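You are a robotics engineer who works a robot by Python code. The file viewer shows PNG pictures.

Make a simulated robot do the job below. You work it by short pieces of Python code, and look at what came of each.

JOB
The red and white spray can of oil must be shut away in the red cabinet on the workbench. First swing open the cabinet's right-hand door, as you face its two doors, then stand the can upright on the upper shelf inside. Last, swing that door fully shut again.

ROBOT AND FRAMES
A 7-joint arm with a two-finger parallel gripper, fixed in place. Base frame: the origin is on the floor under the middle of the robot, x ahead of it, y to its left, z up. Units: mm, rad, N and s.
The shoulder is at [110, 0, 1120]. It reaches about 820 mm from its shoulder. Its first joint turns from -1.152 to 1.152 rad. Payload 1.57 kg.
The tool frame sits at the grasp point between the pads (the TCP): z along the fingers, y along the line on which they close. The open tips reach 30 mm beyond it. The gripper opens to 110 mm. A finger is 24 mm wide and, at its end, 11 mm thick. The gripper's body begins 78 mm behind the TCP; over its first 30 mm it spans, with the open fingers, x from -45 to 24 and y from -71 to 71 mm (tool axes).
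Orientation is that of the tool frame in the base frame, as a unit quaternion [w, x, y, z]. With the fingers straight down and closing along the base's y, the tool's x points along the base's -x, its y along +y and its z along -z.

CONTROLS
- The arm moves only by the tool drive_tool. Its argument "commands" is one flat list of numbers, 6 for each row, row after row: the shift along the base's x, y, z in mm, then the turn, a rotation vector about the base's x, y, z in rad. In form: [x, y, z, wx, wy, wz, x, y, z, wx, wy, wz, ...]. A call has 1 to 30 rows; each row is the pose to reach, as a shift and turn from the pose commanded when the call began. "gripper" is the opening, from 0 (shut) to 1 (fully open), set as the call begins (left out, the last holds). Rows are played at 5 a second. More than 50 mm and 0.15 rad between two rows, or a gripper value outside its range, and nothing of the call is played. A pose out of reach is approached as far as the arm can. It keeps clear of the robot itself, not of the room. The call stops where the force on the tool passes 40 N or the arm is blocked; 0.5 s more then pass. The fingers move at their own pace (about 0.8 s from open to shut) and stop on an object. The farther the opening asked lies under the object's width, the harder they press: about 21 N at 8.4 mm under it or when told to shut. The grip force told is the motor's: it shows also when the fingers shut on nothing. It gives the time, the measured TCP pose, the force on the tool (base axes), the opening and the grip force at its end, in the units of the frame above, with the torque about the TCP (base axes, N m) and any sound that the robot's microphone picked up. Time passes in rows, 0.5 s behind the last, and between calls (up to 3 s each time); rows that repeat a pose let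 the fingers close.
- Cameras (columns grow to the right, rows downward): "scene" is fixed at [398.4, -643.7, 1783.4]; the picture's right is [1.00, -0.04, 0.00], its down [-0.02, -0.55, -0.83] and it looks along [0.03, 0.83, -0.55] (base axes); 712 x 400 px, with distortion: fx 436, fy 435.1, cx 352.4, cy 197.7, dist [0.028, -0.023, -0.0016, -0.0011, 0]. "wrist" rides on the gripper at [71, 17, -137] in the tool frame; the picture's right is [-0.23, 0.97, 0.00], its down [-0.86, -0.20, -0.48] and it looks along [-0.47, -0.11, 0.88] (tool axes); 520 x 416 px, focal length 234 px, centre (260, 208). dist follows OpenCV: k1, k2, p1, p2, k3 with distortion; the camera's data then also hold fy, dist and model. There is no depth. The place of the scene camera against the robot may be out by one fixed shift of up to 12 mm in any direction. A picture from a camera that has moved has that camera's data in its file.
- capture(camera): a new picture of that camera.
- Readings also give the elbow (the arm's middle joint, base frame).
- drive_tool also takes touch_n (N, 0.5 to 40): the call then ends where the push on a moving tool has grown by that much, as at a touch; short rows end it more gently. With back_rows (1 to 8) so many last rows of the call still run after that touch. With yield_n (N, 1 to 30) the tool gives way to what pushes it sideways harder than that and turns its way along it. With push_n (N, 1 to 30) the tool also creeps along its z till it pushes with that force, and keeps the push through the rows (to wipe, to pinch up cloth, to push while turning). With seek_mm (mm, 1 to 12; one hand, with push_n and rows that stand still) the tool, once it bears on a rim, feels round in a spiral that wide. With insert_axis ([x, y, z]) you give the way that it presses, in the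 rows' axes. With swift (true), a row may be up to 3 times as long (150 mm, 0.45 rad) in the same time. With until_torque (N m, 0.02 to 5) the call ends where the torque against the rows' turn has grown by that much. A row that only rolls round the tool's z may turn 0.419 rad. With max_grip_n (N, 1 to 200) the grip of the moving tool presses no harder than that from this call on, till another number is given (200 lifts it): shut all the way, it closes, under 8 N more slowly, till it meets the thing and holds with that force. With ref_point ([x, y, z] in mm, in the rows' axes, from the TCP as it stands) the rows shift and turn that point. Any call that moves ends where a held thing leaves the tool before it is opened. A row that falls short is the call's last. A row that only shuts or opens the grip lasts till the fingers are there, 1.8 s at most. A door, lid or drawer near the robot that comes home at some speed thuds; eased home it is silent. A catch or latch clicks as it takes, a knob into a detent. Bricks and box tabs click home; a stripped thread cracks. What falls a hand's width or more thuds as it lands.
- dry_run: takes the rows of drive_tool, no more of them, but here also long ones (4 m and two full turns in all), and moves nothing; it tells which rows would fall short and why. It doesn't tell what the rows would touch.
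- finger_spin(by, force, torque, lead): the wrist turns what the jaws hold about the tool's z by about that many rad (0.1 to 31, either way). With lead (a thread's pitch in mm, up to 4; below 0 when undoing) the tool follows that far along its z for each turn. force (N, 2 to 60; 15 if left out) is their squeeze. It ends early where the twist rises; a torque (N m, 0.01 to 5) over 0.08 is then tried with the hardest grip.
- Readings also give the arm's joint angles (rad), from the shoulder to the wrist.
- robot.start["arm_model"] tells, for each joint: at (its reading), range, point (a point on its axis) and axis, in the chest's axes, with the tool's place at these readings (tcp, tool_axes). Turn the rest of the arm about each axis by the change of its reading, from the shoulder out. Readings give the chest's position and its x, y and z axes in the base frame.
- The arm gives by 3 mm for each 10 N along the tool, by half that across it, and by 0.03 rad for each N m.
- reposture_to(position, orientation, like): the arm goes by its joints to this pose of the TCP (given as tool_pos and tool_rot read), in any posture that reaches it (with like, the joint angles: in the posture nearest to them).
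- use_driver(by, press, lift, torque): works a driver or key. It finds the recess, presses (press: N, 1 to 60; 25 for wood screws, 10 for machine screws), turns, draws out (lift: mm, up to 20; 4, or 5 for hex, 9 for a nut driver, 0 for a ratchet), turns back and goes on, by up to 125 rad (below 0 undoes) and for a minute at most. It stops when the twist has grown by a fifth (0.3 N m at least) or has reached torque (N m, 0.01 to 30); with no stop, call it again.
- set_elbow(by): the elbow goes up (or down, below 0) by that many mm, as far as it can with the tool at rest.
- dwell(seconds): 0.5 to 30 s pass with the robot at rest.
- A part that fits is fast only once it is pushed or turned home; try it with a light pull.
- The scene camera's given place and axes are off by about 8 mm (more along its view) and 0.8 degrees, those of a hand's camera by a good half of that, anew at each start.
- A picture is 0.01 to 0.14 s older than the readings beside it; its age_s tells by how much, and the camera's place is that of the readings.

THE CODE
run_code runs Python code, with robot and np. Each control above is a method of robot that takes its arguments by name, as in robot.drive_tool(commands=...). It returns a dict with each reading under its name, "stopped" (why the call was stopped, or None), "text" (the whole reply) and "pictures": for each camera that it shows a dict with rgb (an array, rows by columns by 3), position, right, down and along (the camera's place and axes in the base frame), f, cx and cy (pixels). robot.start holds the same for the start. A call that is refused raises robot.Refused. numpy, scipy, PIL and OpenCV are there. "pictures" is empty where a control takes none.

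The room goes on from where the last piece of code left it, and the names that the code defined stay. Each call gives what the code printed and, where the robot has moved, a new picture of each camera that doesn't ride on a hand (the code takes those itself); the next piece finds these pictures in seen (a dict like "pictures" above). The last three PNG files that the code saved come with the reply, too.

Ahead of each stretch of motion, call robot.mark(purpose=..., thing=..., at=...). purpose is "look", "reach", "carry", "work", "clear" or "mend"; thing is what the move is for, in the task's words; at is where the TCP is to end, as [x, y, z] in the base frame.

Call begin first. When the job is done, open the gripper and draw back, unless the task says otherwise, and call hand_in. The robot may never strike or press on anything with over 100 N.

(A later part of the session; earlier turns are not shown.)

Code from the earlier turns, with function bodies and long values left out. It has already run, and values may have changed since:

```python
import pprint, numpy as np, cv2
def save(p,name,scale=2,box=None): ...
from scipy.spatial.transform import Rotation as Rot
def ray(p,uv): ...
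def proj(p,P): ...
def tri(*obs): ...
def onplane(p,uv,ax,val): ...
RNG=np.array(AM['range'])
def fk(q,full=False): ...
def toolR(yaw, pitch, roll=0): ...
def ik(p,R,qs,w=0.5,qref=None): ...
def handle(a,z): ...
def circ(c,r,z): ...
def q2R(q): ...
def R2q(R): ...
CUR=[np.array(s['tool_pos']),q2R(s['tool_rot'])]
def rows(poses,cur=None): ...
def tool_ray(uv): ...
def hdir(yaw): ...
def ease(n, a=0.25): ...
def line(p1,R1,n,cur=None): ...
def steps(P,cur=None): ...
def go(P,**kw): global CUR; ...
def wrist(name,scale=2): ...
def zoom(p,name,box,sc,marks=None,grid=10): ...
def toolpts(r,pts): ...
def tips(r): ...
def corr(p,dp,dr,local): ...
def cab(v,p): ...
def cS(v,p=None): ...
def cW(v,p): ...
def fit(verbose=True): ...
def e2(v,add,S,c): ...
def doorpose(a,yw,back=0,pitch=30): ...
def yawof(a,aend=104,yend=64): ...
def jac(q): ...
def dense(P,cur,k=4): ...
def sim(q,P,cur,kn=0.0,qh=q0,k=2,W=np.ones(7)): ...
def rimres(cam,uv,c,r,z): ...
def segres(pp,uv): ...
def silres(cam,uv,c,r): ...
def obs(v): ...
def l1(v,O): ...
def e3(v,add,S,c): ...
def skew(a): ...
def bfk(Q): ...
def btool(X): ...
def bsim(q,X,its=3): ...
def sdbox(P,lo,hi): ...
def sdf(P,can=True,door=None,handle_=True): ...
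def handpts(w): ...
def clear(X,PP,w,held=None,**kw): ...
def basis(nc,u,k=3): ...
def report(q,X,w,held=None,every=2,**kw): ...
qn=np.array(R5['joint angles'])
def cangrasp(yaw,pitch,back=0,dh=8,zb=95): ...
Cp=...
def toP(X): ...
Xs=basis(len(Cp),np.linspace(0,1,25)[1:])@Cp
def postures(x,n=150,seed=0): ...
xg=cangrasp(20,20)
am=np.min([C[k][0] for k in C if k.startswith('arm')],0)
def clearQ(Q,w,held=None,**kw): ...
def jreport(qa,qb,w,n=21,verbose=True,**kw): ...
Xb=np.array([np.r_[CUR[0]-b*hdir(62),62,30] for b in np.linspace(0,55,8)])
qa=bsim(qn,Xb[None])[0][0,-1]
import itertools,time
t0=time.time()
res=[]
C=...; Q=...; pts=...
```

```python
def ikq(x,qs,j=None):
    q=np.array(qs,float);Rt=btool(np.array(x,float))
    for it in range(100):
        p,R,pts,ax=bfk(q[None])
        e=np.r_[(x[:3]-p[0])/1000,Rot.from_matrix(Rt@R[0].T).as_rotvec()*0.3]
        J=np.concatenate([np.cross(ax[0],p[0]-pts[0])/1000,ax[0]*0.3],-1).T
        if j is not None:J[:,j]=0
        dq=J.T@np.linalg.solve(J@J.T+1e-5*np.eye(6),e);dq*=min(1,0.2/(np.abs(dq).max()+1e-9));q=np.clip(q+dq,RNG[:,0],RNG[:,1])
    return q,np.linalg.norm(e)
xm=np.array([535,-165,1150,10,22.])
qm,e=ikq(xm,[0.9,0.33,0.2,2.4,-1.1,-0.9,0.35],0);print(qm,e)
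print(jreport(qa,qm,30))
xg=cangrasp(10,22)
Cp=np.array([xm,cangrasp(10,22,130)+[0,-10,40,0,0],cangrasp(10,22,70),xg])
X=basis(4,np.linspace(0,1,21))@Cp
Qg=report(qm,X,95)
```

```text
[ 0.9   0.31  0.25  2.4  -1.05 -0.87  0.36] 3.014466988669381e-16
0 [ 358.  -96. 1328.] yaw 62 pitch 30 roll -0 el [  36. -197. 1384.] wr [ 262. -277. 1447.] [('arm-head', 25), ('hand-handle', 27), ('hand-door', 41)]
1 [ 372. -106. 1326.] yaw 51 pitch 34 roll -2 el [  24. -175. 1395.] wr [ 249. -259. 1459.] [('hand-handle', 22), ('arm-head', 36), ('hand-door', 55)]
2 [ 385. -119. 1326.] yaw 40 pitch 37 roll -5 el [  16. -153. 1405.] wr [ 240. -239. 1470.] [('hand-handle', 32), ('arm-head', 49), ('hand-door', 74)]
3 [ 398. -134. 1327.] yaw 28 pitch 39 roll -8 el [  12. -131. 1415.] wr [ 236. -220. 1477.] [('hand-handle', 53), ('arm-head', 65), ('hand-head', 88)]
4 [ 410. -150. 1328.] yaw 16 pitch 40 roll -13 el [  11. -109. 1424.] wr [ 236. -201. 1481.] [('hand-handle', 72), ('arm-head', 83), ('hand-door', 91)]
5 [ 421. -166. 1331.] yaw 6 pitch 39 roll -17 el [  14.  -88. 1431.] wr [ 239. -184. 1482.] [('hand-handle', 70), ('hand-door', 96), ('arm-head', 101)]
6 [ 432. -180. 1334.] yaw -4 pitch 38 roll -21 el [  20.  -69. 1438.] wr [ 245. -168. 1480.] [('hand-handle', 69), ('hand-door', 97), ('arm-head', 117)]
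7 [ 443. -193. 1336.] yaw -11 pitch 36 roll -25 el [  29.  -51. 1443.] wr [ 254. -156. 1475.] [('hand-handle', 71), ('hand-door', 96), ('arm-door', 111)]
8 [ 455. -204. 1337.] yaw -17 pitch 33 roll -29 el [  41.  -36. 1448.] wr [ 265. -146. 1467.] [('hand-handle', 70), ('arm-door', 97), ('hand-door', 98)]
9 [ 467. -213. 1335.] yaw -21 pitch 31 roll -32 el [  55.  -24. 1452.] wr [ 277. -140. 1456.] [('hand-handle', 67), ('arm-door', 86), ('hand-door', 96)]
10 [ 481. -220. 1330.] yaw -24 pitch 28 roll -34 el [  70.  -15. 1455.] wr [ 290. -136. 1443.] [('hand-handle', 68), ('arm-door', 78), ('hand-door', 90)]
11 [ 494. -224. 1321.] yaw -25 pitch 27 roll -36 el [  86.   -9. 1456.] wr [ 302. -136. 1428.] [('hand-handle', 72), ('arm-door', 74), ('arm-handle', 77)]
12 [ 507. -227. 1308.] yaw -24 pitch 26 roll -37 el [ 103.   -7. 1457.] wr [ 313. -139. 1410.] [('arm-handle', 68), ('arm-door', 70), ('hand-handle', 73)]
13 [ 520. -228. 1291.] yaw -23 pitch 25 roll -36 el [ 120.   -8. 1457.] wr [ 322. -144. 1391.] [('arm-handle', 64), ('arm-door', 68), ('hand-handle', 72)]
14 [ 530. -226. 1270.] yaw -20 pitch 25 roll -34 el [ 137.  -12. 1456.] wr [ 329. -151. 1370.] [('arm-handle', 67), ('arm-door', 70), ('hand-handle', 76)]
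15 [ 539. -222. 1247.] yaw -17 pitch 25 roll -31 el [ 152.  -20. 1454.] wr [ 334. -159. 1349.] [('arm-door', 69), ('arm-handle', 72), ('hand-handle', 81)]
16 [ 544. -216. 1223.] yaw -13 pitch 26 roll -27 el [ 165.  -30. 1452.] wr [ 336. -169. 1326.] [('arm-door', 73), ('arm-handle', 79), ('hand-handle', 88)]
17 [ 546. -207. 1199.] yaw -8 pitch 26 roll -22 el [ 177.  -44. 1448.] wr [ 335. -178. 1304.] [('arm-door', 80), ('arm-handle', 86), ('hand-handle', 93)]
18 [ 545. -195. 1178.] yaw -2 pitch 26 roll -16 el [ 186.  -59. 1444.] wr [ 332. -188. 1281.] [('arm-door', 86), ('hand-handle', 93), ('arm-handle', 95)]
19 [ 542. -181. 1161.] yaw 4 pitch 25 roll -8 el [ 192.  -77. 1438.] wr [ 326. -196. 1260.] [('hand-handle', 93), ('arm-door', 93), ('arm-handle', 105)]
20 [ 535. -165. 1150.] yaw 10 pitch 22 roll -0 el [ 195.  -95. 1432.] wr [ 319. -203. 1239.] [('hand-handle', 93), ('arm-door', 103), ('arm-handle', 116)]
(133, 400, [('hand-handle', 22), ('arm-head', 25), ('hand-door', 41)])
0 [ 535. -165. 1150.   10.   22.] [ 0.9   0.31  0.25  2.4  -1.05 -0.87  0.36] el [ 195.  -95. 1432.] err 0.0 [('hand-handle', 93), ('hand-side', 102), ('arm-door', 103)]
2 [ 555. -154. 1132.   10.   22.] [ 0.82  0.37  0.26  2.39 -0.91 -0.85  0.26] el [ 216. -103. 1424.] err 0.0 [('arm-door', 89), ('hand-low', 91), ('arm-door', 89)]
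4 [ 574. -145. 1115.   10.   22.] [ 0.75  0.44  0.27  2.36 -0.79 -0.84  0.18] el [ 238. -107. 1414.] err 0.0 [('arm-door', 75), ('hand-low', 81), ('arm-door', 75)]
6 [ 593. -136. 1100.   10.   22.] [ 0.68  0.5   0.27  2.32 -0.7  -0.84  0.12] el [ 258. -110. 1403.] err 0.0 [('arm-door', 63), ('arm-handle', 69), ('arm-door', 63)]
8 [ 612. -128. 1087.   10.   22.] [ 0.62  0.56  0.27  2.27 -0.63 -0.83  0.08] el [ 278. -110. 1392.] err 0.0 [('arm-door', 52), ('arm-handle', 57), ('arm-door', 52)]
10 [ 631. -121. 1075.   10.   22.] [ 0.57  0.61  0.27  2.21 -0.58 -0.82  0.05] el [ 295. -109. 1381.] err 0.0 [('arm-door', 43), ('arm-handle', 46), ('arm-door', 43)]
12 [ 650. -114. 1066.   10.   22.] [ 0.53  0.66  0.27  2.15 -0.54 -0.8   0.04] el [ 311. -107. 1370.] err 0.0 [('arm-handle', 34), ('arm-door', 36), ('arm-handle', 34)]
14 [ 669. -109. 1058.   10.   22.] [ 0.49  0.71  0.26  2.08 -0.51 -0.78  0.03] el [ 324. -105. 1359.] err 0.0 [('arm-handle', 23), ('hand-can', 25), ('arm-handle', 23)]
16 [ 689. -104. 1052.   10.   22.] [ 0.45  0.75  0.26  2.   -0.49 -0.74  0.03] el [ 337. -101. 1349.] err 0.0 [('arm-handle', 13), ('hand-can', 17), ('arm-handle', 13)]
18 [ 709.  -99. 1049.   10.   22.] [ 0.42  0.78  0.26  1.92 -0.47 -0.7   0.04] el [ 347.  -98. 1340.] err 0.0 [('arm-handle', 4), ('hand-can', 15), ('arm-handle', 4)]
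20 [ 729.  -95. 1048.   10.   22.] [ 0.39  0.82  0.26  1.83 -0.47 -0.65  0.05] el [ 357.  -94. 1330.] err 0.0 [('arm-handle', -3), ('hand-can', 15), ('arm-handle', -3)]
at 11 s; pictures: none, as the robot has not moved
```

```python
def bik(X,Qs,j=0,its=25):
    Q=Qs.copy();Rt=btool(X)
    for it in range(its):
        p,R,pts,ax=bfk(Q)
        e=np.c_[(X[:,:3]-p)/1000,Rot.from_matrix(Rt@R.transpose(0,2,1)).as_rotvec()*0.3]
        J=np.concatenate([np.cross(ax,p[:,None]-pts)/1000,ax*0.3],-1).transpose(0,2,1)
        if j is not None:J[:,:,j]=0
        dq=np.einsum('nji,nj->ni',J,np.linalg.solve(J@J.transpose(0,2,1)+1e-5*np.eye(6),e[...,None])[...,0])
        dq*=np.minimum(1,0.3/(np.abs(dq).max(1,keepdims=True)+1e-9));Q=np.clip(Q+dq,RNG[:,0],RNG[:,1])
    return Q,np.linalg.norm(e,axis=1)*1000
def bsim(q,X,its=3):
    n,T,_=X.shape;Q=np.broadcast_to(np.array(q,float),(n,7)).copy();Rs=btool(X);out=np.zeros((n,T,7));err=np.zeros((n,T));PP=np.zeros((n,T,7,3))
    for k in range(T):
        for it in range(its+1):
            p,R,pts,ax=bfk(Q)
            M=Rs[:,k]@R.transpose(0,2,1)
            e=np.c_[(X[:,k,:3]-p)/1000,0.5*np.stack([M[:,2,1]-M[:,1,2],M[:,0,2]-M[:,2,0],M[:,1,0]-M[:,0,1]],-1)]
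            if it==its:break
            J=np.concatenate([np.cross(ax,p[:,None]-pts)/1000,ax],-1).transpose(0,2,1)
            w=np.ones((n,7))
            for rep in range(2):
                Jw=J*w[:,None,:]
                dq=np.einsum('nji,nj->ni',Jw,np.linalg.solve(Jw@J.transpose(0,2,1)+1e-5*np.eye(6),e[...,None])[...,0])
                bad=((Q+dq<RNG[:,0]-1e-3)&(dq<0))|((Q+dq>RNG[:,1]+1e-3)&(dq>0));w[bad]=0
                if not bad.any():break
            m=np.abs(dq).max(1,keepdims=True);dq*=np.minimum(1,0.2/(m+1e-9))
            Q=np.clip(Q+dq,RNG[:,0],RNG[:,1])
        out[:,k]=Q;PP[:,k]=pts;err[:,k]=np.linalg.norm(e[:,:3],axis=1)*1000+np.linalg.norm(e[:,3:],axis=1)*200
    return out,PP,err
def cma(f,m,sd,n=60,gens=40,seed=0):
    rng=np.random.default_rng(seed);m=np.array(m,float);sd=np.array(sd,float);d=len(m);C=np.eye(d);best=(np.inf,m)
    mu=n//4;w=np.log(mu+.5)-np.log(np.arange(1,mu+1));w/=w.sum()
    for g in range(gens):
        Z=rng.standard_normal((n,d))@np.linalg.cholesky(C+1e-9*np.eye(d)).T;Z[0]=0
        c=f(m+Z*sd);i=np.argsort(c)[:mu]
        if c[i[0]]<best[0]:best=(c[i[0]],m+Z[i[0]]*sd)
        m=m+(w@Z[i])*sd;C=0.78*C+0.22*(Z[i].T*w)@Z[i]
    return best
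def plen(X): 
    d=np.diff(X,axis=1);return np.sqrt((d[...,:3]**2).sum(-1)+((d[...,3:]*2.5)**2).sum(-1)).sum(1)
PITCH=22
B4=basis(4,np.linspace(0,1,17))
def reachX(Pm):
    n=len(Pm);xm=Pm[:,:5];yaw=Pm[:,6]
    g=np.array([cangrasp(y,PITCH) for y in yaw]);g2=np.array([cangrasp(y,PITCH,75) for y in yaw]);g2[:,2]+=10
    c1=(xm+g2)/2;c1[:,:4]+=Pm[:,7:11]
    return np.einsum('tk,nkd->ntd',B4,np.stack([xm,c1,g2,g],1))
def freach(Pm):
    n=len(Pm);Qs=np.tile(qm,(n,1));Qs[:,0]=np.clip(Pm[:,5],0,1.09)
    Qm,e=bik(Pm[:,:5],Qs,its=15)
    QQ=qa+(Qm[:,None]-qa)*np.linspace(0,1,15)[None,:,None]
    C,p,_,_=clearQ(QQ.reshape(-1,7),30);p=p.reshape(n,15,3)
    cj=np.min([C[k].reshape(n,15)[:,3:].min(1) for k in C if 'head' not in k],0)
    d=p[:,-1]-p[:,0];d/=np.linalg.norm(d,axis=1,keepdims=True);dev=np.linalg.norm(np.cross(p-p[:,:1],d[:,None]),axis=-1).max(1)
    L=np.linalg.norm(np.diff(p,axis=1),axis=-1).sum(1)
    X=reachX(Pm);Q,PP,err=bsim(Qm,X,2);C=clear(X,PP,100)
    ca=np.min([C[k].min(1) for k in C if k.startswith('arm') or k in('hand-table','hand-side','hand-handle')],0)
    return L+plen(X)+10*e+10*np.maximum(0,55-cj)+10*np.maximum(0,50-ca)+5*np.maximum(0,dev-165)+10*np.maximum(0,14-C['hand-can'].min(1))+10*err.max(1)+100*np.maximum(0,Pm[:,5]-1.09)+500*np.maximum(0,Q[:,:,3].max(1)-2.45)
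t0=time.time()
c,Pm=cma(freach,[550,-180,1120,15,22,1.05,25,0,0,0,0],[25,25,25,7,5,0.05,7,15,15,15,5],n=48,gens=40)
print(c,Pm,time.time()-t0)
qs=qm.copy();qs[0]=min(Pm[5],1.09);qm2,e=ikq(Pm[:5],qs,0);print(qm2,jreport(qa,qm2,30))
Xr=reachX(Pm[None])[0];Qg=report(qm2,Xr,100)
```

```text
682.5817186607889 [ 517.22 -176.51 1229.15   -8.39   18.79    0.48   60.15    1.02   32.54
    6.49  -13.69] 14.912903308868408
0 [ 358.  -96. 1328.] yaw 62 pitch 30 roll -0 el [  36. -197. 1384.] wr [ 262. -277. 1447.] [('arm-head', 25), ('hand-handle', 27), ('hand-door', 41)]
1 [ 370. -102. 1326.] yaw 54 pitch 33 roll -0 el [  26. -181. 1392.] wr [ 252. -262. 1454.] [('hand-handle', 21), ('arm-head', 35), ('hand-door', 50)]
2 [ 382. -109. 1325.] yaw 45 pitch 35 roll -1 el [  18. -164. 1400.] wr [ 244. -247. 1461.] [('hand-handle', 21), ('arm-head', 44), ('hand-door', 62)]
3 [ 393. -119. 1324.] yaw 36 pitch 37 roll -3 el [  12. -147. 1407.] wr [ 239. -231. 1465.] [('hand-handle', 34), ('arm-head', 56), ('hand-door', 76)]
4 [ 403. -129. 1323.] yaw 27 pitch 37 roll -5 el [   8. -131. 1414.] wr [ 236. -216. 1467.] [('hand-handle', 50), ('arm-head', 69), ('hand-door', 85)]
5 [ 413. -140. 1323.] yaw 19 pitch 38 roll -7 el [   7. -114. 1420.] wr [ 235. -201. 1468.] [('hand-handle', 63), ('arm-head', 83), ('hand-door', 85)]
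6 [ 422. -151. 1324.] yaw 11 pitch 37 roll -9 el [   7.  -98. 1426.] wr [ 236. -187. 1467.] [('hand-handle', 62), ('hand-door', 89), ('arm-head', 97)]
7 [ 430. -161. 1324.] yaw 4 pitch 36 roll -11 el [   9.  -82. 1431.] wr [ 239. -174. 1464.] [('hand-handle', 60), ('hand-door', 91), ('arm-head', 110)]
8 [ 439. -171. 1325.] yaw -2 pitch 34 roll -13 el [  14.  -67. 1436.] wr [ 243. -163. 1459.] [('hand-handle', 61), ('hand-door', 90), ('arm-head', 122)]
9 [ 447. -179. 1325.] yaw -8 pitch 33 roll -14 el [  20.  -54. 1440.] wr [ 249. -153. 1453.] [('hand-handle', 62), ('hand-door', 89), ('arm-door', 112)]
10 [ 455. -186. 1324.] yaw -12 pitch 31 roll -16 el [  27.  -42. 1444.] wr [ 255. -145. 1444.] [('hand-handle', 61), ('hand-door', 90), ('arm-door', 101)]
11 [ 463. -192. 1322.] yaw -15 pitch 28 roll -17 el [  36.  -31. 1448.] wr [ 262. -139. 1435.] [('hand-handle', 59), ('hand-door', 92), ('arm-door', 93)]
12 [ 471. -196. 1318.] yaw -17 pitch 26 roll -17 el [  46.  -22. 1450.] wr [ 268. -134. 1424.] [('hand-handle', 57), ('arm-door', 85), ('hand-door', 92)]
13 [ 479. -199. 1313.] yaw -18 pitch 25 roll -17 el [  57.  -14. 1453.] wr [ 275. -131. 1412.] [('hand-handle', 56), ('arm-door', 79), ('hand-door', 88)]
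14 [ 487. -200. 1306.] yaw -19 pitch 23 roll -17 el [  68.   -9. 1455.] wr [ 281. -130. 1399.] [('hand-handle', 56), ('arm-door', 75), ('arm-handle', 82)]
15 [ 495. -200. 1296.] yaw -19 pitch 22 roll -16 el [  80.   -5. 1456.] wr [ 286. -130. 1384.] [('hand-handle', 58), ('arm-door', 73), ('arm-handle', 78)]
16 [ 502. -198. 1285.] yaw -18 pitch 21 roll -14 el [  93.   -3. 1457.] wr [ 291. -131. 1369.] [('hand-handle', 59), ('arm-door', 73), ('arm-handle', 75)]
17 [ 508. -195. 1272.] yaw -16 pitch 20 roll -11 el [ 105.   -4. 1457.] wr [ 294. -133. 1354.] [('hand-handle', 60), ('arm-door', 74), ('arm-handle', 74)]
18 [ 512. -190. 1258.] yaw -14 pitch 20 roll -8 el [ 117.   -6. 1457.] wr [ 296. -136. 1338.] [('hand-handle', 60), ('arm-door', 75), ('arm-handle', 75)]
19 [ 516. -184. 1244.] yaw -11 pitch 19 roll -5 el [ 128.   -9. 1457.] wr [ 296. -140. 1322.] [('hand-handle', 57), ('arm-door', 76), ('arm-handle', 77)]
20 [ 517. -177. 1229.] yaw -8 pitch 19 roll -0 el [ 139.  -15. 1456.] wr [ 295. -144. 1306.] [('hand-handle', 55), ('arm-door', 79), ('arm-handle', 81)]
[ 0.48  0.02 -0.02  2.42 -0.61 -0.61  0.41] (73, 262, [('hand-handle', 21), ('arm-head', 25), ('hand-door', 41)])
0 [ 517. -177. 1229.   -8.   19.] [ 0.48  0.02 -0.02  2.42 -0.61 -0.61  0.41] el [ 139.  -15. 1456.] err 0.0 [('hand-handle', 55), ('arm-door', 79), ('arm-door', 79)]
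2 [ 551. -165. 1199.    0.   19.] [ 0.51  0.18 -0.03  2.37 -0.8  -0.77  0.44] el [ 186.  -42. 1446.] err 0.0 [('hand-handle', 72), ('arm-door', 74), ('arm-door', 74)]
4 [ 584. -158. 1169.   11.   20.] [ 0.58  0.36 -0.02  2.26 -1.03 -0.9   0.48] el [ 230.  -78. 1426.] err 0.0 [('arm-door', 64), ('arm-handle', 82), ('arm-door', 64)]
6 [ 615. -153. 1140.   22.   21.] [ 0.64  0.54 -0.    2.06 -1.28 -0.99  0.55] el [ 268. -116. 1395.] err 0.0 [('arm-door', 62), ('arm-handle', 77), ('arm-door', 62)]
8 [ 645. -149. 1112.   34.   21.] [ 0.66  0.72  0.01  1.81 -1.53 -1.08  0.66] el [ 302. -149. 1354.] err 0.0 [('hand-can', 54), ('arm-handle', 72), ('arm-handle', 72)]
10 [ 672. -143. 1089.   44.   21.] [ 0.65  0.91  0.01  1.49 -1.73 -1.19  0.8 ] el [ 334. -171. 1306.] err 0.0 [('hand-can', 31), ('arm-handle', 75), ('arm-handle', 75)]
12 [ 696. -135. 1069.   52.   22.] [ 0.62  1.09 -0.01  1.15 -1.85 -1.32  0.95] el [ 363. -181. 1251.] err 0.0 [('hand-can', 17), ('hand-table', 70), ('arm-door', 74)]
14 [ 717. -121. 1055.   58.   22.] [ 0.58  1.27 -0.03  0.78 -1.9  -1.44  1.11] el [ 386. -181. 1194.] err 0.0 [('hand-can', 15), ('hand-table', 56), ('arm-door', 66)]
16 [ 733. -101. 1048.   60.   22.] [ 0.53  1.41 -0.05  0.49 -1.89 -1.49  1.25] el [ 399. -172. 1149.] err 0.0 [('hand-can', 17), ('hand-low', 42), ('arm-door', 57)]
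at 11 s; pictures: none, as the robot has not moved
```

```python
def freach2(Pm): return freach(Pm)+30*np.maximum(0,Pm[:,6]-36)+8*np.maximum(0,8-Pm[:,3])
c,Pm=cma(freach2,[540,-185,1180,12,22,0.9,34,0,0,0,0],[20,20,25,5,4,0.12,3,12,12,12,4],n=48,gens=40)
print(c,Pm)
qs=qm.copy();qs[0]=min(Pm[5],1.09);qm2,e=ikq(Pm[:5],qs,0);print(qm2,jreport(qa,qm2,30,n=11))
Xr=reachX(Pm[None])[0];Qg=report(qm2,Xr,100)
```

```text
793.8558510959174 [ 547.01 -129.47 1173.44    8.14   20.1     0.54   35.94   30.62   28.19
   -4.73    6.14]
0 [ 358.  -96. 1328.] yaw 62 pitch 30 roll -0 el [  36. -197. 1384.] wr [ 262. -277. 1447.] [('arm-head', 25), ('hand-handle', 27), ('hand-door', 41)]
1 [ 388. -114. 1323.] yaw 42 pitch 36 roll -3 el [  20. -159. 1404.] wr [ 247. -242. 1464.] [('hand-handle', 26), ('arm-head', 49), ('hand-door', 68)]
2 [ 415. -138. 1323.] yaw 22 pitch 39 roll -9 el [  15. -121. 1420.] wr [ 244. -206. 1472.] [('hand-handle', 62), ('arm-head', 81), ('hand-door', 87)]
3 [ 439. -164. 1325.] yaw 3 pitch 38 roll -16 el [  21.  -84. 1434.] wr [ 251. -175. 1470.] [('hand-handle', 60), ('hand-door', 93), ('arm-head', 113)]
4 [ 461. -184. 1328.] yaw -10 pitch 33 roll -22 el [  36.  -53. 1445.] wr [ 266. -151. 1458.] [('hand-handle', 61), ('hand-door', 91), ('arm-door', 101)]
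5 [ 485. -196. 1324.] yaw -17 pitch 28 roll -27 el [  59.  -29. 1452.] wr [ 285. -136. 1437.] [('hand-handle', 55), ('arm-door', 79), ('hand-door', 88)]
6 [ 509. -198. 1311.] yaw -19 pitch 24 roll -29 el [  86.  -14. 1456.] wr [ 304. -130. 1409.] [('hand-handle', 57), ('arm-handle', 66), ('arm-door', 67)]
7 [ 531. -193. 1284.] yaw -16 pitch 22 roll -28 el [ 117.   -9. 1457.] wr [ 320. -132. 1374.] [('arm-handle', 55), ('hand-handle', 58), ('arm-door', 61)]
8 [ 547. -179. 1248.] yaw -10 pitch 22 roll -23 el [ 147.  -14. 1455.] wr [ 330. -139. 1336.] [('arm-handle', 56), ('hand-handle', 60), ('arm-door', 61)]
9 [ 553. -157. 1207.] yaw -2 pitch 22 roll -13 el [ 175.  -28. 1450.] wr [ 333. -150. 1295.] [('hand-handle', 61), ('arm-door', 62), ('arm-handle', 64)]
10 [ 547. -129. 1173.] yaw 8 pitch 20 roll -0 el [ 197.  -51. 1442.] wr [ 327. -161. 1255.] [('hand-handle', 55), ('arm-door', 72), ('arm-handle', 77)]
[ 0.54  0.22  0.01  2.44 -0.87 -0.87  0.38] (117, 358, [('arm-head', 25), ('hand-handle', 26), ('hand-door', 41)])
0 [ 547. -129. 1173.    8.   20.] [ 0.54  0.22  0.01  2.44 -0.87 -0.87  0.38] el [ 197.  -51. 1442.] err 0.0 [('hand-handle', 55), ('hand-side', 64), ('arm-door', 72)]
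2 [ 579. -124. 1150.   15.   20.] [ 0.56  0.37  0.03  2.33 -1.   -0.92  0.39] el [ 235.  -77. 1424.] err 0.0 [('hand-side', 56), ('hand-low', 56), ('arm-door', 60)]
4 [ 606. -122. 1129.   21.   21.] [ 0.58  0.5   0.04  2.2  -1.12 -0.95  0.42] el [ 265. -100. 1403.] err 0.0 [('arm-door', 51), ('hand-low', 53), ('arm-door', 51)]
6 [ 629. -122. 1109.   26.   21.] [ 0.59  0.61  0.05  2.07 -1.23 -0.97  0.46] el [ 289. -119. 1381.] err 0.0 [('hand-can', 49), ('hand-side', 53), ('arm-door', 54)]
8 [ 650. -122. 1091.   30.   21.] [ 0.6   0.71  0.06  1.94 -1.32 -0.98  0.5 ] el [ 309. -133. 1358.] err 0.0 [('hand-can', 33), ('hand-side', 53), ('arm-handle', 55)]
10 [ 670. -122. 1075.   32.   22.] [ 0.59  0.79  0.06  1.82 -1.39 -0.98  0.55] el [ 326. -143. 1337.] err 0.0 [('hand-can', 22), ('arm-handle', 53), ('arm-handle', 53)]
12 [ 689. -119. 1063.   34.   22.] [ 0.57  0.87  0.06  1.71 -1.44 -0.98  0.6 ] el [ 341. -147. 1318.] err 0.0 [('hand-can', 16), ('arm-handle', 50), ('arm-handle', 50)]
14 [ 709. -112. 1053.   36.   22.] [ 0.55  0.92  0.07  1.61 -1.46 -0.96  0.65] el [ 355. -146. 1301.] err 0.0 [('hand-can', 15), ('hand-side', 43), ('arm-handle', 44)]
16 [ 730.  -99. 1048.   36.   22.] [ 0.51  0.97  0.07  1.53 -1.46 -0.93  0.69] el [ 368. -140. 1288.] err 0.0 [('hand-can', 17), ('hand-side', 30), ('arm-handle', 35)]
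at 11 s; pictures: none, as the robot has not moved
```

```python
for Pv in ([550,-160,1160,14,22,1.05,34,5,5,0,0],[555,-165,1150,16,22,1.05,36,5,5,0,0],[555,-165,1150,16,22,0.85,36,5,5,0,0],[560,-170,1140,18,22,1.05,38,0,0,0,0],[550,-165,1165,14,22,1.05,40,5,5,0,0]):
    Pv=np.array(Pv,float);qs=qm.copy();qs[0]=Pv[5];q_,e=ikq(Pv[:5],qs,0)
    QQ=qa+(q_-qa)*np.linspace(0.2,1,18)[:,None];C,p,Rs,PP=clearQ(QQ,30);mn={m:int(C[m].min()) for m in C};b=sorted(mn,key=mn.get)[:2]
    X=reachX(Pv[None]);Q,PP,err=bsim(q_,X);C2=clear(X,PP,100);m2={m:int(C2[m].min()) for m in C2};b2=sorted(m2,key=m2.get)[:4]
    print(Pv,q_,jreport(qa,q_,30,verbose=False)[:2],[(k,mn[k]) for k in b],'\n   ',Q[0,-1],PP[0,-1,3],[(k,m2[k]) for k in b2])
```

```text
[ 550.   -160.   1160.     14.     22.      1.05   34.      5.      5.
    0.      0.  ] [ 1.05  0.34  0.44  2.32 -1.16 -0.8   0.43] (138, 418) [('arm-handle', 54), ('arm-door', 59)] 
    [ 0.71  1.    0.44  1.57 -1.56 -0.66  0.62] [ 343.18 -183.12 1282.2 ] [('hand-can', 16), ('hand-side', 30), ('hand-low', 30), ('hand-low2', 42)]
[ 555.   -165.   1150.     16.     22.      1.05   36.      5.      5.
    0.      0.  ] [ 1.05  0.4   0.42  2.28 -1.22 -0.81  0.42] (145, 440) [('arm-handle', 54), ('arm-door', 58)] 
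    [ 0.7   1.01  0.41  1.53 -1.64 -0.71  0.68] [ 345.81 -183.69 1277.7 ] [('hand-can', 16), ('hand-side', 30), ('hand-low', 30), ('hand-low2', 42)]
[ 555.   -165.   1150.     16.     22.      0.85   36.      5.      5.
    0.      0.  ] [ 0.85  0.38  0.16  2.29 -1.23 -0.91  0.46] (160, 458) [('arm-door', 64), ('arm-handle', 65)] 
    [ 0.59  0.98  0.22  1.53 -1.53 -0.84  0.68] [ 358.4  -158.71 1285.39] [('hand-can', 16), ('hand-side', 30), ('hand-low', 30), ('hand-low2', 42)]
[ 560.   -170.   1140.     18.     22.      1.05   38.      0.      0.
    0.      0.  ] [ 1.05  0.45  0.4   2.25 -1.27 -0.83  0.43] (154, 464) [('arm-handle', 54), ('arm-door', 56)] 
    [ 0.69  1.03  0.39  1.48 -1.7  -0.75  0.74] [ 348.73 -184.04 1272.83] [('hand-can', 17), ('hand-side', 31), ('hand-low', 31), ('hand-low2', 43)]
[ 550.   -165.   1165.     14.     22.      1.05   40.      5.      5.
    0.      0.  ] [ 1.05  0.34  0.41  2.3  -1.2  -0.8   0.47] (143, 425) [('arm-handle', 58), ('arm-door', 61)] 
    [ 0.69  1.05  0.38  1.43 -1.77 -0.79  0.79] [ 350.85 -186.31 1266.64] [('hand-can', 16), ('hand-side', 32), ('hand-low', 32), ('hand-low2', 44)]
at 11 s; pictures: none, as the robot has not moved
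```

```python
Pv=np.array([550,-160,1160,14,22,1.05,34,5,5,0,0.]);qs=qm.copy();qs[0]=Pv[5];qvia,e=ikq(Pv[:5],qs,0)
Xr=reachX(Pv[None]);qg=bsim(qvia,Xr)[0][0,-1];xg=Xr[0,-1]
NT=37;B9=basis(9,np.linspace(0,1,NT))
XPRE=np.array([425,104,1358,0,22.])
def carryX(Pm):
    n=len(Pm);Cp=np.zeros((n,9,5));Cp[...,4]=PITCH
    Cp[:,0]=xg;Cp[:,1]=xg+[-5,-3,55,0,0];Cp[:,2:7,:4]=Pm.reshape(n,5,4);Cp[:,7]=XPRE-[50,0,0,0,0];Cp[:,8]=XPRE
    return np.einsum('tk,nkd->ntd',B9,Cp)
def jlim(Q,m=0.1): return (np.maximum(0,Q-(RNG[:,1]-m))+np.maximum(0,RNG[:,0]+m-Q)).max(1).sum(1)
def fcarry(Pm):
    X=carryX(Pm);Q,PP,err=bsim(qg,X,2);C=clear(X,PP,64,held=(8,95),can=False)
    ca=np.min([C[k].min(1) for k in C if k.startswith('arm')],0)
    ch=np.min([C[k][:,2:-6].min(1) for k in C if not k.startswith('arm') and k!='can-table'],0)
    ce=np.min([C[k][:,-6:].min(1) for k in C if not k.startswith('arm')],0)
    jl=np.linalg.norm(np.diff(Q,axis=1),axis=-1)
    return plen(X)+60*jl.sum(1)+10*np.maximum(0,45-ca)+10*np.maximum(0,32-ch)+10*np.maximum(0,22-ce)+5*err.max(1)+1500*jlim(Q)+300*np.maximum(0,jl.max(1)-0.35)
t0=time.time()
c,Pc=cma(fcarry,[620,-170,1170,25, 480,-170,1270,15, 320,-150,1350,15, 240,-20,1370,10, 280,90,1365,0],[25,25,25,8]*5,n=48,gens=45)
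print(c,Pc.reshape(5,4),time.time()-t0)
Xc=carryX(Pc[None])[0];Qc=report(qg,Xc,64,held=(8,95),can=False)
```

```text
1280.0336068210029 [[ 602.2  -134.23 1172.28   31.85]
 [ 525.88 -129.83 1229.05   33.57]
 [ 372.4  -160.   1303.11   14.9 ]
 [ 238.43  -63.46 1358.65    2.2 ]
 [ 252.86   97.07 1370.83    0.49]] 31.08201026916504
0 [ 730.  -98. 1048.   34.   22.] [ 0.71  1.    0.44  1.57 -1.56 -0.66  0.62] el [ 343. -183. 1282.] err 0.0 [('can-table', 0), ('hand-side', 45), ('arm-door', 82)]
2 [ 709. -105. 1096.   34.   22.] [ 0.75  0.86  0.44  1.65 -1.61 -0.69  0.72] el [ 317. -177. 1320.] err 0.0 [('can-table', 48), ('hand-side', 51), ('arm-handle', 88)]
4 [ 667. -116. 1134.   33.   22.] [ 0.85  0.71  0.45  1.79 -1.63 -0.75  0.74] el [ 277. -171. 1358.] err 0.0 [('hand-side', 62), ('hand-low', 62), ('arm-handle', 101)]
6 [ 620. -125. 1164.   33.   22.] [ 0.95  0.58  0.44  1.92 -1.66 -0.83  0.76] el [ 238. -159. 1389.] err 0.0 [('hand-side', 72), ('hand-low', 72), ('arm-door', 115)]
8 [ 582. -130. 1189.   33.   22.] [ 1.04  0.46  0.43  2.   -1.71 -0.92  0.8 ] el [ 207. -143. 1410.] err 0.0 [('hand-side', 77), ('hand-low', 77), ('arm-head', 121)]
10 [ 548. -133. 1211.   32.   22.] [ 1.08  0.35  0.36  2.06 -1.74 -1.02  0.83] el [ 185. -119. 1427.] err 0.0 [('hand-side', 79), ('hand-low', 79), ('arm-head', 116)]
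12 [ 513. -136. 1232.   30.   22.] [ 1.08  0.23  0.24  2.13 -1.76 -1.13  0.86] el [ 165.  -88. 1441.] err 0.0 [('hand-handle', 82), ('hand-side', 82), ('arm-head', 99)]
14 [ 471. -141. 1254.   26.   22.] [ 1.08  0.1   0.08  2.2  -1.8  -1.23  0.9 ] el [ 141.  -51. 1452.] err 0.0 [('arm-head', 67), ('hand-handle', 71), ('arm-head', 67)]
16 [ 424. -144. 1278.   21.   22.] [ 1.08 -0.05 -0.09  2.27 -1.87 -1.32  0.96] el [ 114.  -11. 1457.] err 0.0 [('hand-handle', 55), ('arm-head', 58), ('arm-head', 58)]
18 [ 376. -139. 1300.   16.   22.] [ 1.09 -0.2  -0.25  2.31 -1.96 -1.38  1.06] el [  86.   33. 1455.] err 0.0 [('hand-handle', 42), ('can-handle', 56), ('arm-head', 80)]
20 [ 330. -121. 1320.   11.   22.] [ 1.09 -0.37 -0.39  2.33 -2.08 -1.43  1.18] el [  56.   82. 1443.] err 0.0 [('hand-handle', 40), ('can-handle', 54), ('arm-head', 116)]
22 [ 291.  -92. 1338.    7.   22.] [ 1.09 -0.55 -0.47  2.32 -2.19 -1.47  1.34] el [  28.  131. 1420.] err 0.0 [('hand-door', 34), ('can-door', 51), ('arm-head', 161)]
24 [ 263.  -53. 1351.    4.   22.] [ 1.08 -0.73 -0.49  2.3  -2.27 -1.49  1.53] el [   3.  176. 1387.] err 0.0 [('hand-door', 40), ('can-door', 42), ('arm-head', 211)]
26 [ 252.   -8. 1360.    2.   22.] [ 1.08 -0.89 -0.43  2.28 -2.3  -1.5   1.74] el [ -15.  212. 1351.] err 0.0 [('can-door', 40), ('hand-door', 53), ('arm-door', 238)]
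28 [ 257.   37. 1365.    1.   22.] [ 1.08 -1.02 -0.31  2.26 -2.28 -1.48  1.92] el [ -25.  237. 1319.] err 0.0 [('hand-door', 41), ('can-door', 42), ('arm-door', 245)]
30 [ 281.   72. 1366.    1.   22.] [ 1.08 -1.09 -0.15  2.26 -2.21 -1.41  2.07] el [ -28.  250. 1300.] err 0.0 [('hand-door', 32), ('can-door', 50), ('arm-door', 228)]
32 [ 322.   93. 1363.    0.   22.] [ 1.08 -1.09  0.05  2.28 -2.1  -1.27  2.14] el [ -23.  252. 1300.] err 0.0 [('hand-door', 40), ('can-door', 56), ('arm-door', 196)]
34 [ 373.  102. 1360.    0.   22.] [ 1.08 -1.02  0.26  2.28 -1.98 -1.09  2.17] el [ -11.  245. 1318.] err 0.0 [('hand-door', 37), ('can-door', 53), ('arm-door', 154)]
36 [ 425.  104. 1358.    0.   22.] [ 1.09 -0.9   0.48  2.24 -1.87 -0.89  2.15] el [   6.  226. 1348.] err 0.0 [('hand-door', 26), ('hand-ldoor', 31), ('arm-door', 111)]
at 11 s; pictures: none, as the robot has not moved
```

```python
XIN=np.array([556,104,1353,0,22.])
Xi=np.linspace(XPRE,XIN,9);Qi=report(Qc[-1],Xi,76,held=(8,95),can=False)
XH=np.r_[doorpose(104,62)[0],62,30];XH0=np.r_[doorpose(104,62,60)[0],62,30]
Cp=np.array([XIN,[400,104,1350,0,22],[270,95,1345,5,25],[250,-30,1340,25,28],[290,-130,1335,55,30],XH0,XH])
Xo=basis(len(Cp),np.linspace(0,1,41))@Cp;print();Qo=report(Qi[-1],Xo,40,can=False)
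Xd=np.array([np.r_[doorpose(a,yawof(a))[0],yawof(a),30] for a in np.linspace(104,0,27)])
Q,PP,err=bsim(Qo[-1],Xd[None]);print()
for k in range(0,27,2):print(Xd[k],Q[0,k],PP[0,k,3].round(0),err[0,k].round(1))
```

```text
0 [ 425.  104. 1358.    0.   22.] [ 1.09 -0.9   0.48  2.24 -1.87 -0.89  2.15] el [   6.  226. 1348.] err 0.0 [('hand-door', 21), ('hand-ldoor', 27), ('arm-door', 111)]
2 [ 458.  104. 1357.    0.   22.] [ 1.12 -0.82  0.6   2.21 -1.8  -0.78  2.13] el [  23.  214. 1366.] err 0.0 [('hand-ldoor', 16), ('hand-door', 16), ('arm-door', 88)]
4 [ 490.  104. 1356.    0.   22.] [ 1.12 -0.71  0.74  2.16 -1.78 -0.62  2.12] el [  38.  191. 1389.] err 0.0 [('can-low', 10), ('hand-ldoor', 11), ('arm-door', 68)]
6 [ 523.  104. 1354.    0.   22.] [ 1.12 -0.56  0.88  2.09 -1.8  -0.44  2.13] el [  57.  158. 1413.] err 0.0 [('can-low', 9), ('hand-ldoor', 11), ('arm-door', 55)]
8 [ 556.  104. 1353.    0.   22.] [ 1.12 -0.38  1.04  2.   -2.   -0.24  2.27] el [  82.  111. 1437.] err 0.6 [('can-low', 8), ('hand-ldoor', 10), ('arm-door', 47)]

0 [ 556.  104. 1353.    0.   22.] [ 1.12 -0.38  1.04  2.   -2.   -0.24  2.27] el [  82.  111. 1437.] err 0.4 [('hand-ldoor', 10), ('hand-door', 11), ('arm-door', 47)]
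2 [ 473.  103. 1351.    0.   22.] [ 0.83 -0.61  0.64  2.19 -1.98 -0.42  2.25] el [   5.  141. 1408.] err 0.0 [('hand-door', 25), ('hand-ldoor', 30), ('arm-door', 76)]
4 [ 409.  101. 1350.    1.   23.] [ 0.75 -0.8   0.42  2.28 -2.08 -0.63  2.29] el [ -46.  161. 1372.] err 0.0 [('hand-door', 37), ('hand-ldoor', 53), ('arm-door', 120)]
6 [ 360.   96. 1348.    3.   23.] [ 0.69 -0.92  0.24  2.31 -2.19 -0.78  2.31] el [ -78.  166. 1346.] err 0.0 [('hand-door', 47), ('hand-handle', 68), ('arm-door', 156)]
8 [ 325.   88. 1347.    5.   24.] [ 0.64 -0.98  0.1   2.32 -2.28 -0.9   2.3 ] el [ -99.  160. 1330.] err 0.0 [('hand-door', 49), ('hand-handle', 68), ('arm-door', 182)]
10 [ 299.   76. 1345.    7.   25.] [ 0.58 -1.   -0.02  2.31 -2.36 -0.99  2.27] el [-114.  147. 1324.] err 0.0 [('hand-door', 45), ('hand-handle', 69), ('arm-door', 200)]
12 [ 281.   61. 1344.   10.   25.] [ 0.51 -1.   -0.14  2.3  -2.42 -1.05  2.21] el [-124.  129. 1325.] err 0.0 [('hand-door', 35), ('hand-handle', 70), ('arm-door', 211)]
14 [ 269.   41. 1343.   14.   26.] [ 0.44 -0.97 -0.26  2.29 -2.47 -1.1   2.14] el [-131.  106. 1331.] err 0.0 [('hand-door', 28), ('hand-handle', 72), ('arm-door', 219)]
16 [ 262.   20. 1342.   17.   27.] [ 0.35 -0.93 -0.39  2.26 -2.52 -1.14  2.06] el [-132.   78. 1341.] err 0.0 [('hand-door', 29), ('hand-handle', 73), ('arm-door', 225)]
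18 [ 259.   -3. 1341.   22.   27.] [ 0.25 -0.88 -0.52  2.23 -2.56 -1.18  1.97] el [-129.   48. 1352.] err 0.0 [('hand-door', 35), ('hand-handle', 75), ('arm-head', 198)]
20 [ 260.  -26. 1340.   27.   28.] [ 0.14 -0.82 -0.65  2.17 -2.59 -1.23  1.88] el [-121.   16. 1364.] err 0.0 [('hand-door', 40), ('hand-handle', 77), ('arm-head', 160)]
22 [ 263.  -48. 1339.   32.   28.] [ 0.01 -0.77 -0.79  2.11 -2.62 -1.29  1.79] el [-109.  -17. 1376.] err 0.0 [('hand-door', 46), ('hand-handle', 77), ('arm-head', 122)]
24 [ 269.  -68. 1338.   37.   29.] [-0.13 -0.71 -0.93  2.03 -2.64 -1.36  1.7 ] el [ -92.  -48. 1386.] err 0.0 [('hand-door', 55), ('hand-handle', 76), ('arm-head', 86)]
26 [ 277.  -85. 1337.   42.   29.] [-0.28 -0.66 -1.07  1.95 -2.65 -1.43  1.63] el [ -72.  -77. 1393.] err 0.0 [('arm-head', 55), ('hand-door', 58), ('arm-head', 55)]
28 [ 287.  -98. 1336.   47.   29.] [-0.44 -0.63 -1.21  1.87 -2.66 -1.49  1.57] el [ -50. -103. 1398.] err 0.0 [('arm-head', 30), ('hand-head', 54), ('arm-head', 30)]
30 [ 300. -106. 1334.   52.   30.] [-0.59 -0.6  -1.32  1.8  -2.67 -1.53  1.54] el [ -29. -125. 1401.] err 0.0 [('arm-head', 12), ('hand-head', 37), ('arm-head', 12)]
32 [ 315. -109. 1332.   55.   30.] [-0.73 -0.59 -1.41  1.74 -2.67 -1.55  1.52] el [  -8. -142. 1402.] err 0.0 [('arm-head', 2), ('hand-head', 28), ('arm-head', 2)]
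34 [ 331. -105. 1331.   58.   30.] [-0.85 -0.58 -1.47  1.71 -2.67 -1.55  1.51] el [  10. -154. 1403.] err 0.0 [('arm-head', 5), ('hand-head', 34), ('arm-head', 5)]
36 [ 349.  -94. 1329.   60.   30.] [-0.93 -0.56 -1.51  1.71 -2.66 -1.52  1.5 ] el [  26. -159. 1405.] err 0.0 [('arm-head', 24), ('hand-handle', 28), ('arm-head', 24)]
38 [ 367.  -75. 1328.   62.   30.] [-0.99 -0.54 -1.51  1.73 -2.63 -1.47  1.5 ] el [  40. -157. 1410.] err 0.0 [('hand-handle', 11), ('hand-door', 19), ('arm-head', 51)]
40 [ 384.  -48. 1328.   62.   30.] [-1.02 -0.5  -1.47  1.78 -2.58 -1.4   1.51] el [  51. -148. 1417.] err 0.0 [('hand-handle', -4), ('hand-door', -2), ('arm-head', 79)]

[ 384.19  -47.73 1328.     64.     30.  ] [-1.07 -0.5  -1.51  1.76 -2.59 -1.42  1.5 ] [  57. -154. 1415.] 0.0
[ 376.16  -34.22 1328.     59.5    30.  ] [-0.87 -0.48 -1.34  1.87 -2.55 -1.34  1.52] [  34. -132. 1421.] 0.0
[ 370.03  -19.74 1328.     54.79   30.  ] [-0.7  -0.5  -1.16  1.96 -2.53 -1.25  1.57] [  11. -115. 1421.] 0.0
[ 365.93   -4.56 1328.     49.88   30.  ] [-0.56 -0.53 -0.98  2.05 -2.52 -1.14  1.65] [ -10. -102. 1418.] 0.0
[ 363.93   11.04 1328.     44.74   30.  ] [-0.45 -0.56 -0.82  2.12 -2.51 -1.02  1.75] [ -28.  -89. 1414.] 0.0
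[ 364.06   26.77 1328.     39.38   30.  ] [-0.35 -0.59 -0.67  2.18 -2.5  -0.91  1.85] [ -43.  -74. 1411.] 0.0
[ 366.33   42.33 1328.     33.77   30.  ] [-0.26 -0.61 -0.51  2.23 -2.5  -0.8   1.97] [ -53.  -57. 1409.] 0.0
[ 370.69   57.45 1328.     27.89   30.  ] [-0.16 -0.62 -0.35  2.26 -2.5  -0.71  2.11] [ -60.  -37. 1409.] 0.0
[ 377.06   71.84 1328.     21.72   30.  ] [-0.05 -0.62 -0.18  2.27 -2.51 -0.63  2.26] [ -63.  -13. 1409.] 0.0
[ 385.33   85.25 1328.     15.23   30.  ] [ 0.1  -0.62  0.    2.26 -2.54 -0.57  2.43] [ -62.   17. 1410.] 0.0
[ 395.35   97.42 1328.      8.36   30.  ] [ 0.28 -0.62  0.19  2.22 -2.57 -0.55  2.61] [ -56.   53. 1408.] 0.0
[ 406.95  108.16 1328.      0.98   30.  ] [ 0.49 -0.65  0.39  2.17 -2.61 -0.57  2.79] [ -46.   95. 1403.] 0.0
[ 419.93  117.28 1328.     -7.     30.  ] [ 0.72 -0.7   0.57  2.09 -2.63 -0.62  2.97] [ -30.  142. 1392.] 0.0
[ 434.05  124.51 1328.    -15.     30.  ] [ 1.01 -0.84  0.69  2.02 -2.48 -0.76  2.97] [   0.  209. 1361.] 0.0
at 11 s; pictures: none, as the robot has not moved
```

```python
def withins(X):
    n=len(X);return np.concatenate([X,np.tile(np.linspace(XPRE,XIN,6)[1:],(n,1,1))],1)
def fcarry(Pm):
    X0_=carryX(Pm);X=withins(X0_);Q,PP,err=bsim(qg,X,2);C=clear(X0_,PP[:,:NT],64,held=(8,95),can=False)
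    ca=np.min([C[k].min(1) for k in C if k.startswith('arm')],0)
    ch=np.min([C[k][:,2:-6].min(1) for k in C if not k.startswith('arm') and k!='can-table'],0)
    ce=np.min([C[k][:,-6:].min(1) for k in C if not k.startswith('arm')],0)
    jl=np.linalg.norm(np.diff(Q,axis=1),axis=-1)
    return plen(X)+60*jl.sum(1)+10*np.maximum(0,45-ca)+10*np.maximum(0,32-ch)+10*np.maximum(0,22-ce)+5*err.max(1)+1500*jlim(Q,0.12)+300*np.maximum(0,jl.max(1)-0.35)
for j1,yw in ((0.88,36),):
    Pv=np.array([552,-162,1158,14,22,j1,yw,5,5,0,0.]);qs=qm.copy();qs[0]=Pv[5];qvia,e=ikq(Pv[:5],qs,0)
    Xr=reachX(Pv[None]);Qr=report(qvia,Xr[0],100,every=4);qg=Qr[-1];xg=Xr[0,-1]
    c,Pc2=cma(fcarry,Pc,[20,20,20,8]*5,n=48,gens=45)
    print(c,Pc2.reshape(5,4))
    Xc=withins(carryX(Pc2[None]))[0];Qc=report(qg,Xc,64,held=(8,95),can=False)
```

```text
0 [ 552. -162. 1158.   14.   22.] [ 0.88  0.34  0.22  2.31 -1.18 -0.87  0.46] el [ 203. -101. 1428.] err 0.0 [('hand-side', 95), ('hand-low', 95), ('arm-door', 100)]
4 [ 598. -152. 1121.   22.   22.] [ 0.84  0.54  0.25  2.14 -1.27 -0.87  0.44] el [ 247. -141. 1394.] err 0.0 [('hand-side', 83), ('hand-low', 83), ('arm-door', 94)]
8 [ 642. -141. 1088.   29.   22.] [ 0.79  0.73  0.26  1.93 -1.41 -0.86  0.49] el [ 287. -167. 1354.] err 0.0 [('hand-can', 54), ('hand-side', 72), ('arm-handle', 95)]
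12 [ 686. -125. 1062.   34.   22.] [ 0.72  0.88  0.26  1.72 -1.52 -0.85  0.59] el [ 324. -175. 1315.] err 0.0 [('hand-can', 22), ('hand-side', 56), ('arm-handle', 83)]
16 [ 730.  -99. 1048.   36.   22.] [ 0.62  0.99  0.27  1.53 -1.55 -0.81  0.68] el [ 355. -165. 1284.] err 0.0 [('hand-can', 17), ('hand-side', 30), ('arm-handle', 62)]
1524.6303005274679 [[ 592.97 -124.47 1168.93   36.74]
 [ 559.86 -116.72 1205.2    37.23]
 [ 354.17 -155.47 1311.22   21.07]
 [ 252.54  -65.66 1339.6     3.85]
 [ 245.24   97.3  1352.87    6.08]]
0 [ 730.  -99. 1048.   36.   22.] [ 0.62  0.99  0.27  1.53 -1.55 -0.81  0.68] el [ 355. -165. 1284.] err 0.0 [('can-table', 0), ('hand-low', 45), ('arm-handle', 62)]
2 [ 708. -104. 1096.   36.   22.] [ 0.66  0.85  0.26  1.61 -1.61 -0.84  0.76] el [ 329. -160. 1321.] err 0.0 [('can-table', 47), ('hand-side', 50), ('arm-handle', 66)]
4 [ 665. -111. 1132.   36.   22.] [ 0.73  0.71  0.25  1.75 -1.64 -0.9   0.76] el [ 293. -155. 1358.] err 0.0 [('hand-low', 58), ('hand-side', 58), ('arm-handle', 83)]
6 [ 621. -117. 1158.   37.   22.] [ 0.82  0.58  0.24  1.88 -1.68 -0.97  0.77] el [ 258. -146. 1386.] err 0.0 [('hand-side', 64), ('hand-low', 64), ('arm-door', 93)]
8 [ 589. -120. 1178.   37.   22.] [ 0.87  0.49  0.23  1.95 -1.72 -1.04  0.78] el [ 233. -136. 1404.] err 0.0 [('hand-side', 66), ('hand-low', 66), ('arm-door', 99)]
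10 [ 563. -121. 1196.   36.   22.] [ 0.92  0.41  0.22  2.01 -1.74 -1.08  0.8 ] el [ 211. -123. 1418.] err 0.0 [('hand-low', 68), ('hand-side', 68), ('arm-door', 105)]
12 [ 531. -124. 1217.   34.   22.] [ 0.98  0.31  0.19  2.09 -1.77 -1.14  0.83] el [ 185. -103. 1433.] err 0.0 [('hand-side', 71), ('hand-low', 71), ('arm-door', 114)]
14 [ 483. -131. 1244.   31.   22.] [ 1.08  0.16  0.14  2.17 -1.82 -1.24  0.87] el [ 152.  -69. 1448.] err 0.0 [('hand-handle', 70), ('arm-head', 77), ('arm-head', 77)]
16 [ 427. -136. 1272.   26.   22.] [ 1.08  0.   -0.07  2.24 -1.9  -1.37  0.93] el [ 122.  -25. 1456.] err 0.0 [('hand-handle', 49), ('arm-head', 50), ('arm-head', 50)]
18 [ 372. -134. 1298.   21.   22.] [ 1.08 -0.16 -0.27  2.28 -2.01 -1.47  1.01] el [  92.   20. 1456.] err 0.0 [('hand-handle', 34), ('can-handle', 51), ('arm-head', 67)]
20 [ 326. -119. 1317.   15.   22.] [ 1.09 -0.32 -0.41  2.31 -2.11 -1.51  1.12] el [  63.   68. 1447.] err 0.0 [('hand-handle', 44), ('hand-door', 52), ('arm-head', 102)]
22 [ 292.  -91. 1329.   11.   22.] [ 1.09 -0.5  -0.49  2.34 -2.19 -1.51  1.26] el [  34.  118. 1427.] err 0.0 [('hand-door', 33), ('can-door', 49), ('arm-head', 148)]
24 [ 268.  -53. 1337.    7.   22.] [ 1.09 -0.69 -0.5   2.35 -2.26 -1.51  1.43] el [   8.  167. 1395.] err 0.0 [('hand-door', 37), ('can-door', 38), ('arm-head', 199)]
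26 [ 256.   -9. 1343.    5.   22.] [ 1.08 -0.86 -0.45  2.35 -2.3  -1.51  1.63] el [ -12.  207. 1357.] err 0.0 [('can-door', 36), ('hand-door', 49), ('arm-door', 236)]
28 [ 258.   36. 1348.    5.   22.] [ 1.08 -1.   -0.35  2.34 -2.27 -1.51  1.81] el [ -24.  234. 1323.] err 0.0 [('hand-door', 37), ('can-door', 41), ('arm-door', 242)]
30 [ 279.   72. 1352.    4.   22.] [ 1.08 -1.08 -0.18  2.33 -2.19 -1.44  1.96] el [ -27.  249. 1302.] err 0.0 [('hand-door', 33), ('can-door', 51), ('arm-door', 226)]
32 [ 320.   93. 1355.    3.   22.] [ 1.08 -1.09  0.03  2.32 -2.08 -1.3   2.07] el [ -23.  252. 1300.] err 0.0 [('hand-door', 42), ('can-door', 57), ('arm-door', 195)]
34 [ 372.  102. 1357.    1.   22.] [ 1.09 -1.02  0.26  2.29 -1.96 -1.1   2.14] el [ -11.  245. 1318.] err 0.0 [('hand-door', 38), ('can-door', 53), ('arm-door', 153)]
36 [ 425.  104. 1358.    0.   22.] [ 1.09 -0.9   0.47  2.24 -1.87 -0.89  2.15] el [   7.  227. 1347.] err 0.0 [('hand-door', 26), ('hand-ldoor', 31), ('arm-door', 111)]
38 [ 477.  104. 1356.    0.   22.] [ 1.1  -0.74  0.69  2.18 -1.79 -0.67  2.13] el [  30.  197. 1382.] err 0.0 [('can-low', 11), ('hand-ldoor', 17), ('arm-door', 75)]
40 [ 530.  104. 1354.    0.   22.] [ 1.11 -0.52  0.91  2.08 -1.83 -0.39  2.15] el [  61.  148. 1419.] err 0.0 [('can-low', 9), ('hand-door', 13), ('arm-door', 53)]
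41 [ 556.  104. 1353.    0.   22.] [ 1.11 -0.37  1.03  2.   -2.02 -0.24  2.29] el [  82.  109. 1438.] err 0.0 [('can-low', 8), ('hand-ldoor', 10), ('arm-door', 47)]
at 11 s; pictures: none, as the robot has not moved
```

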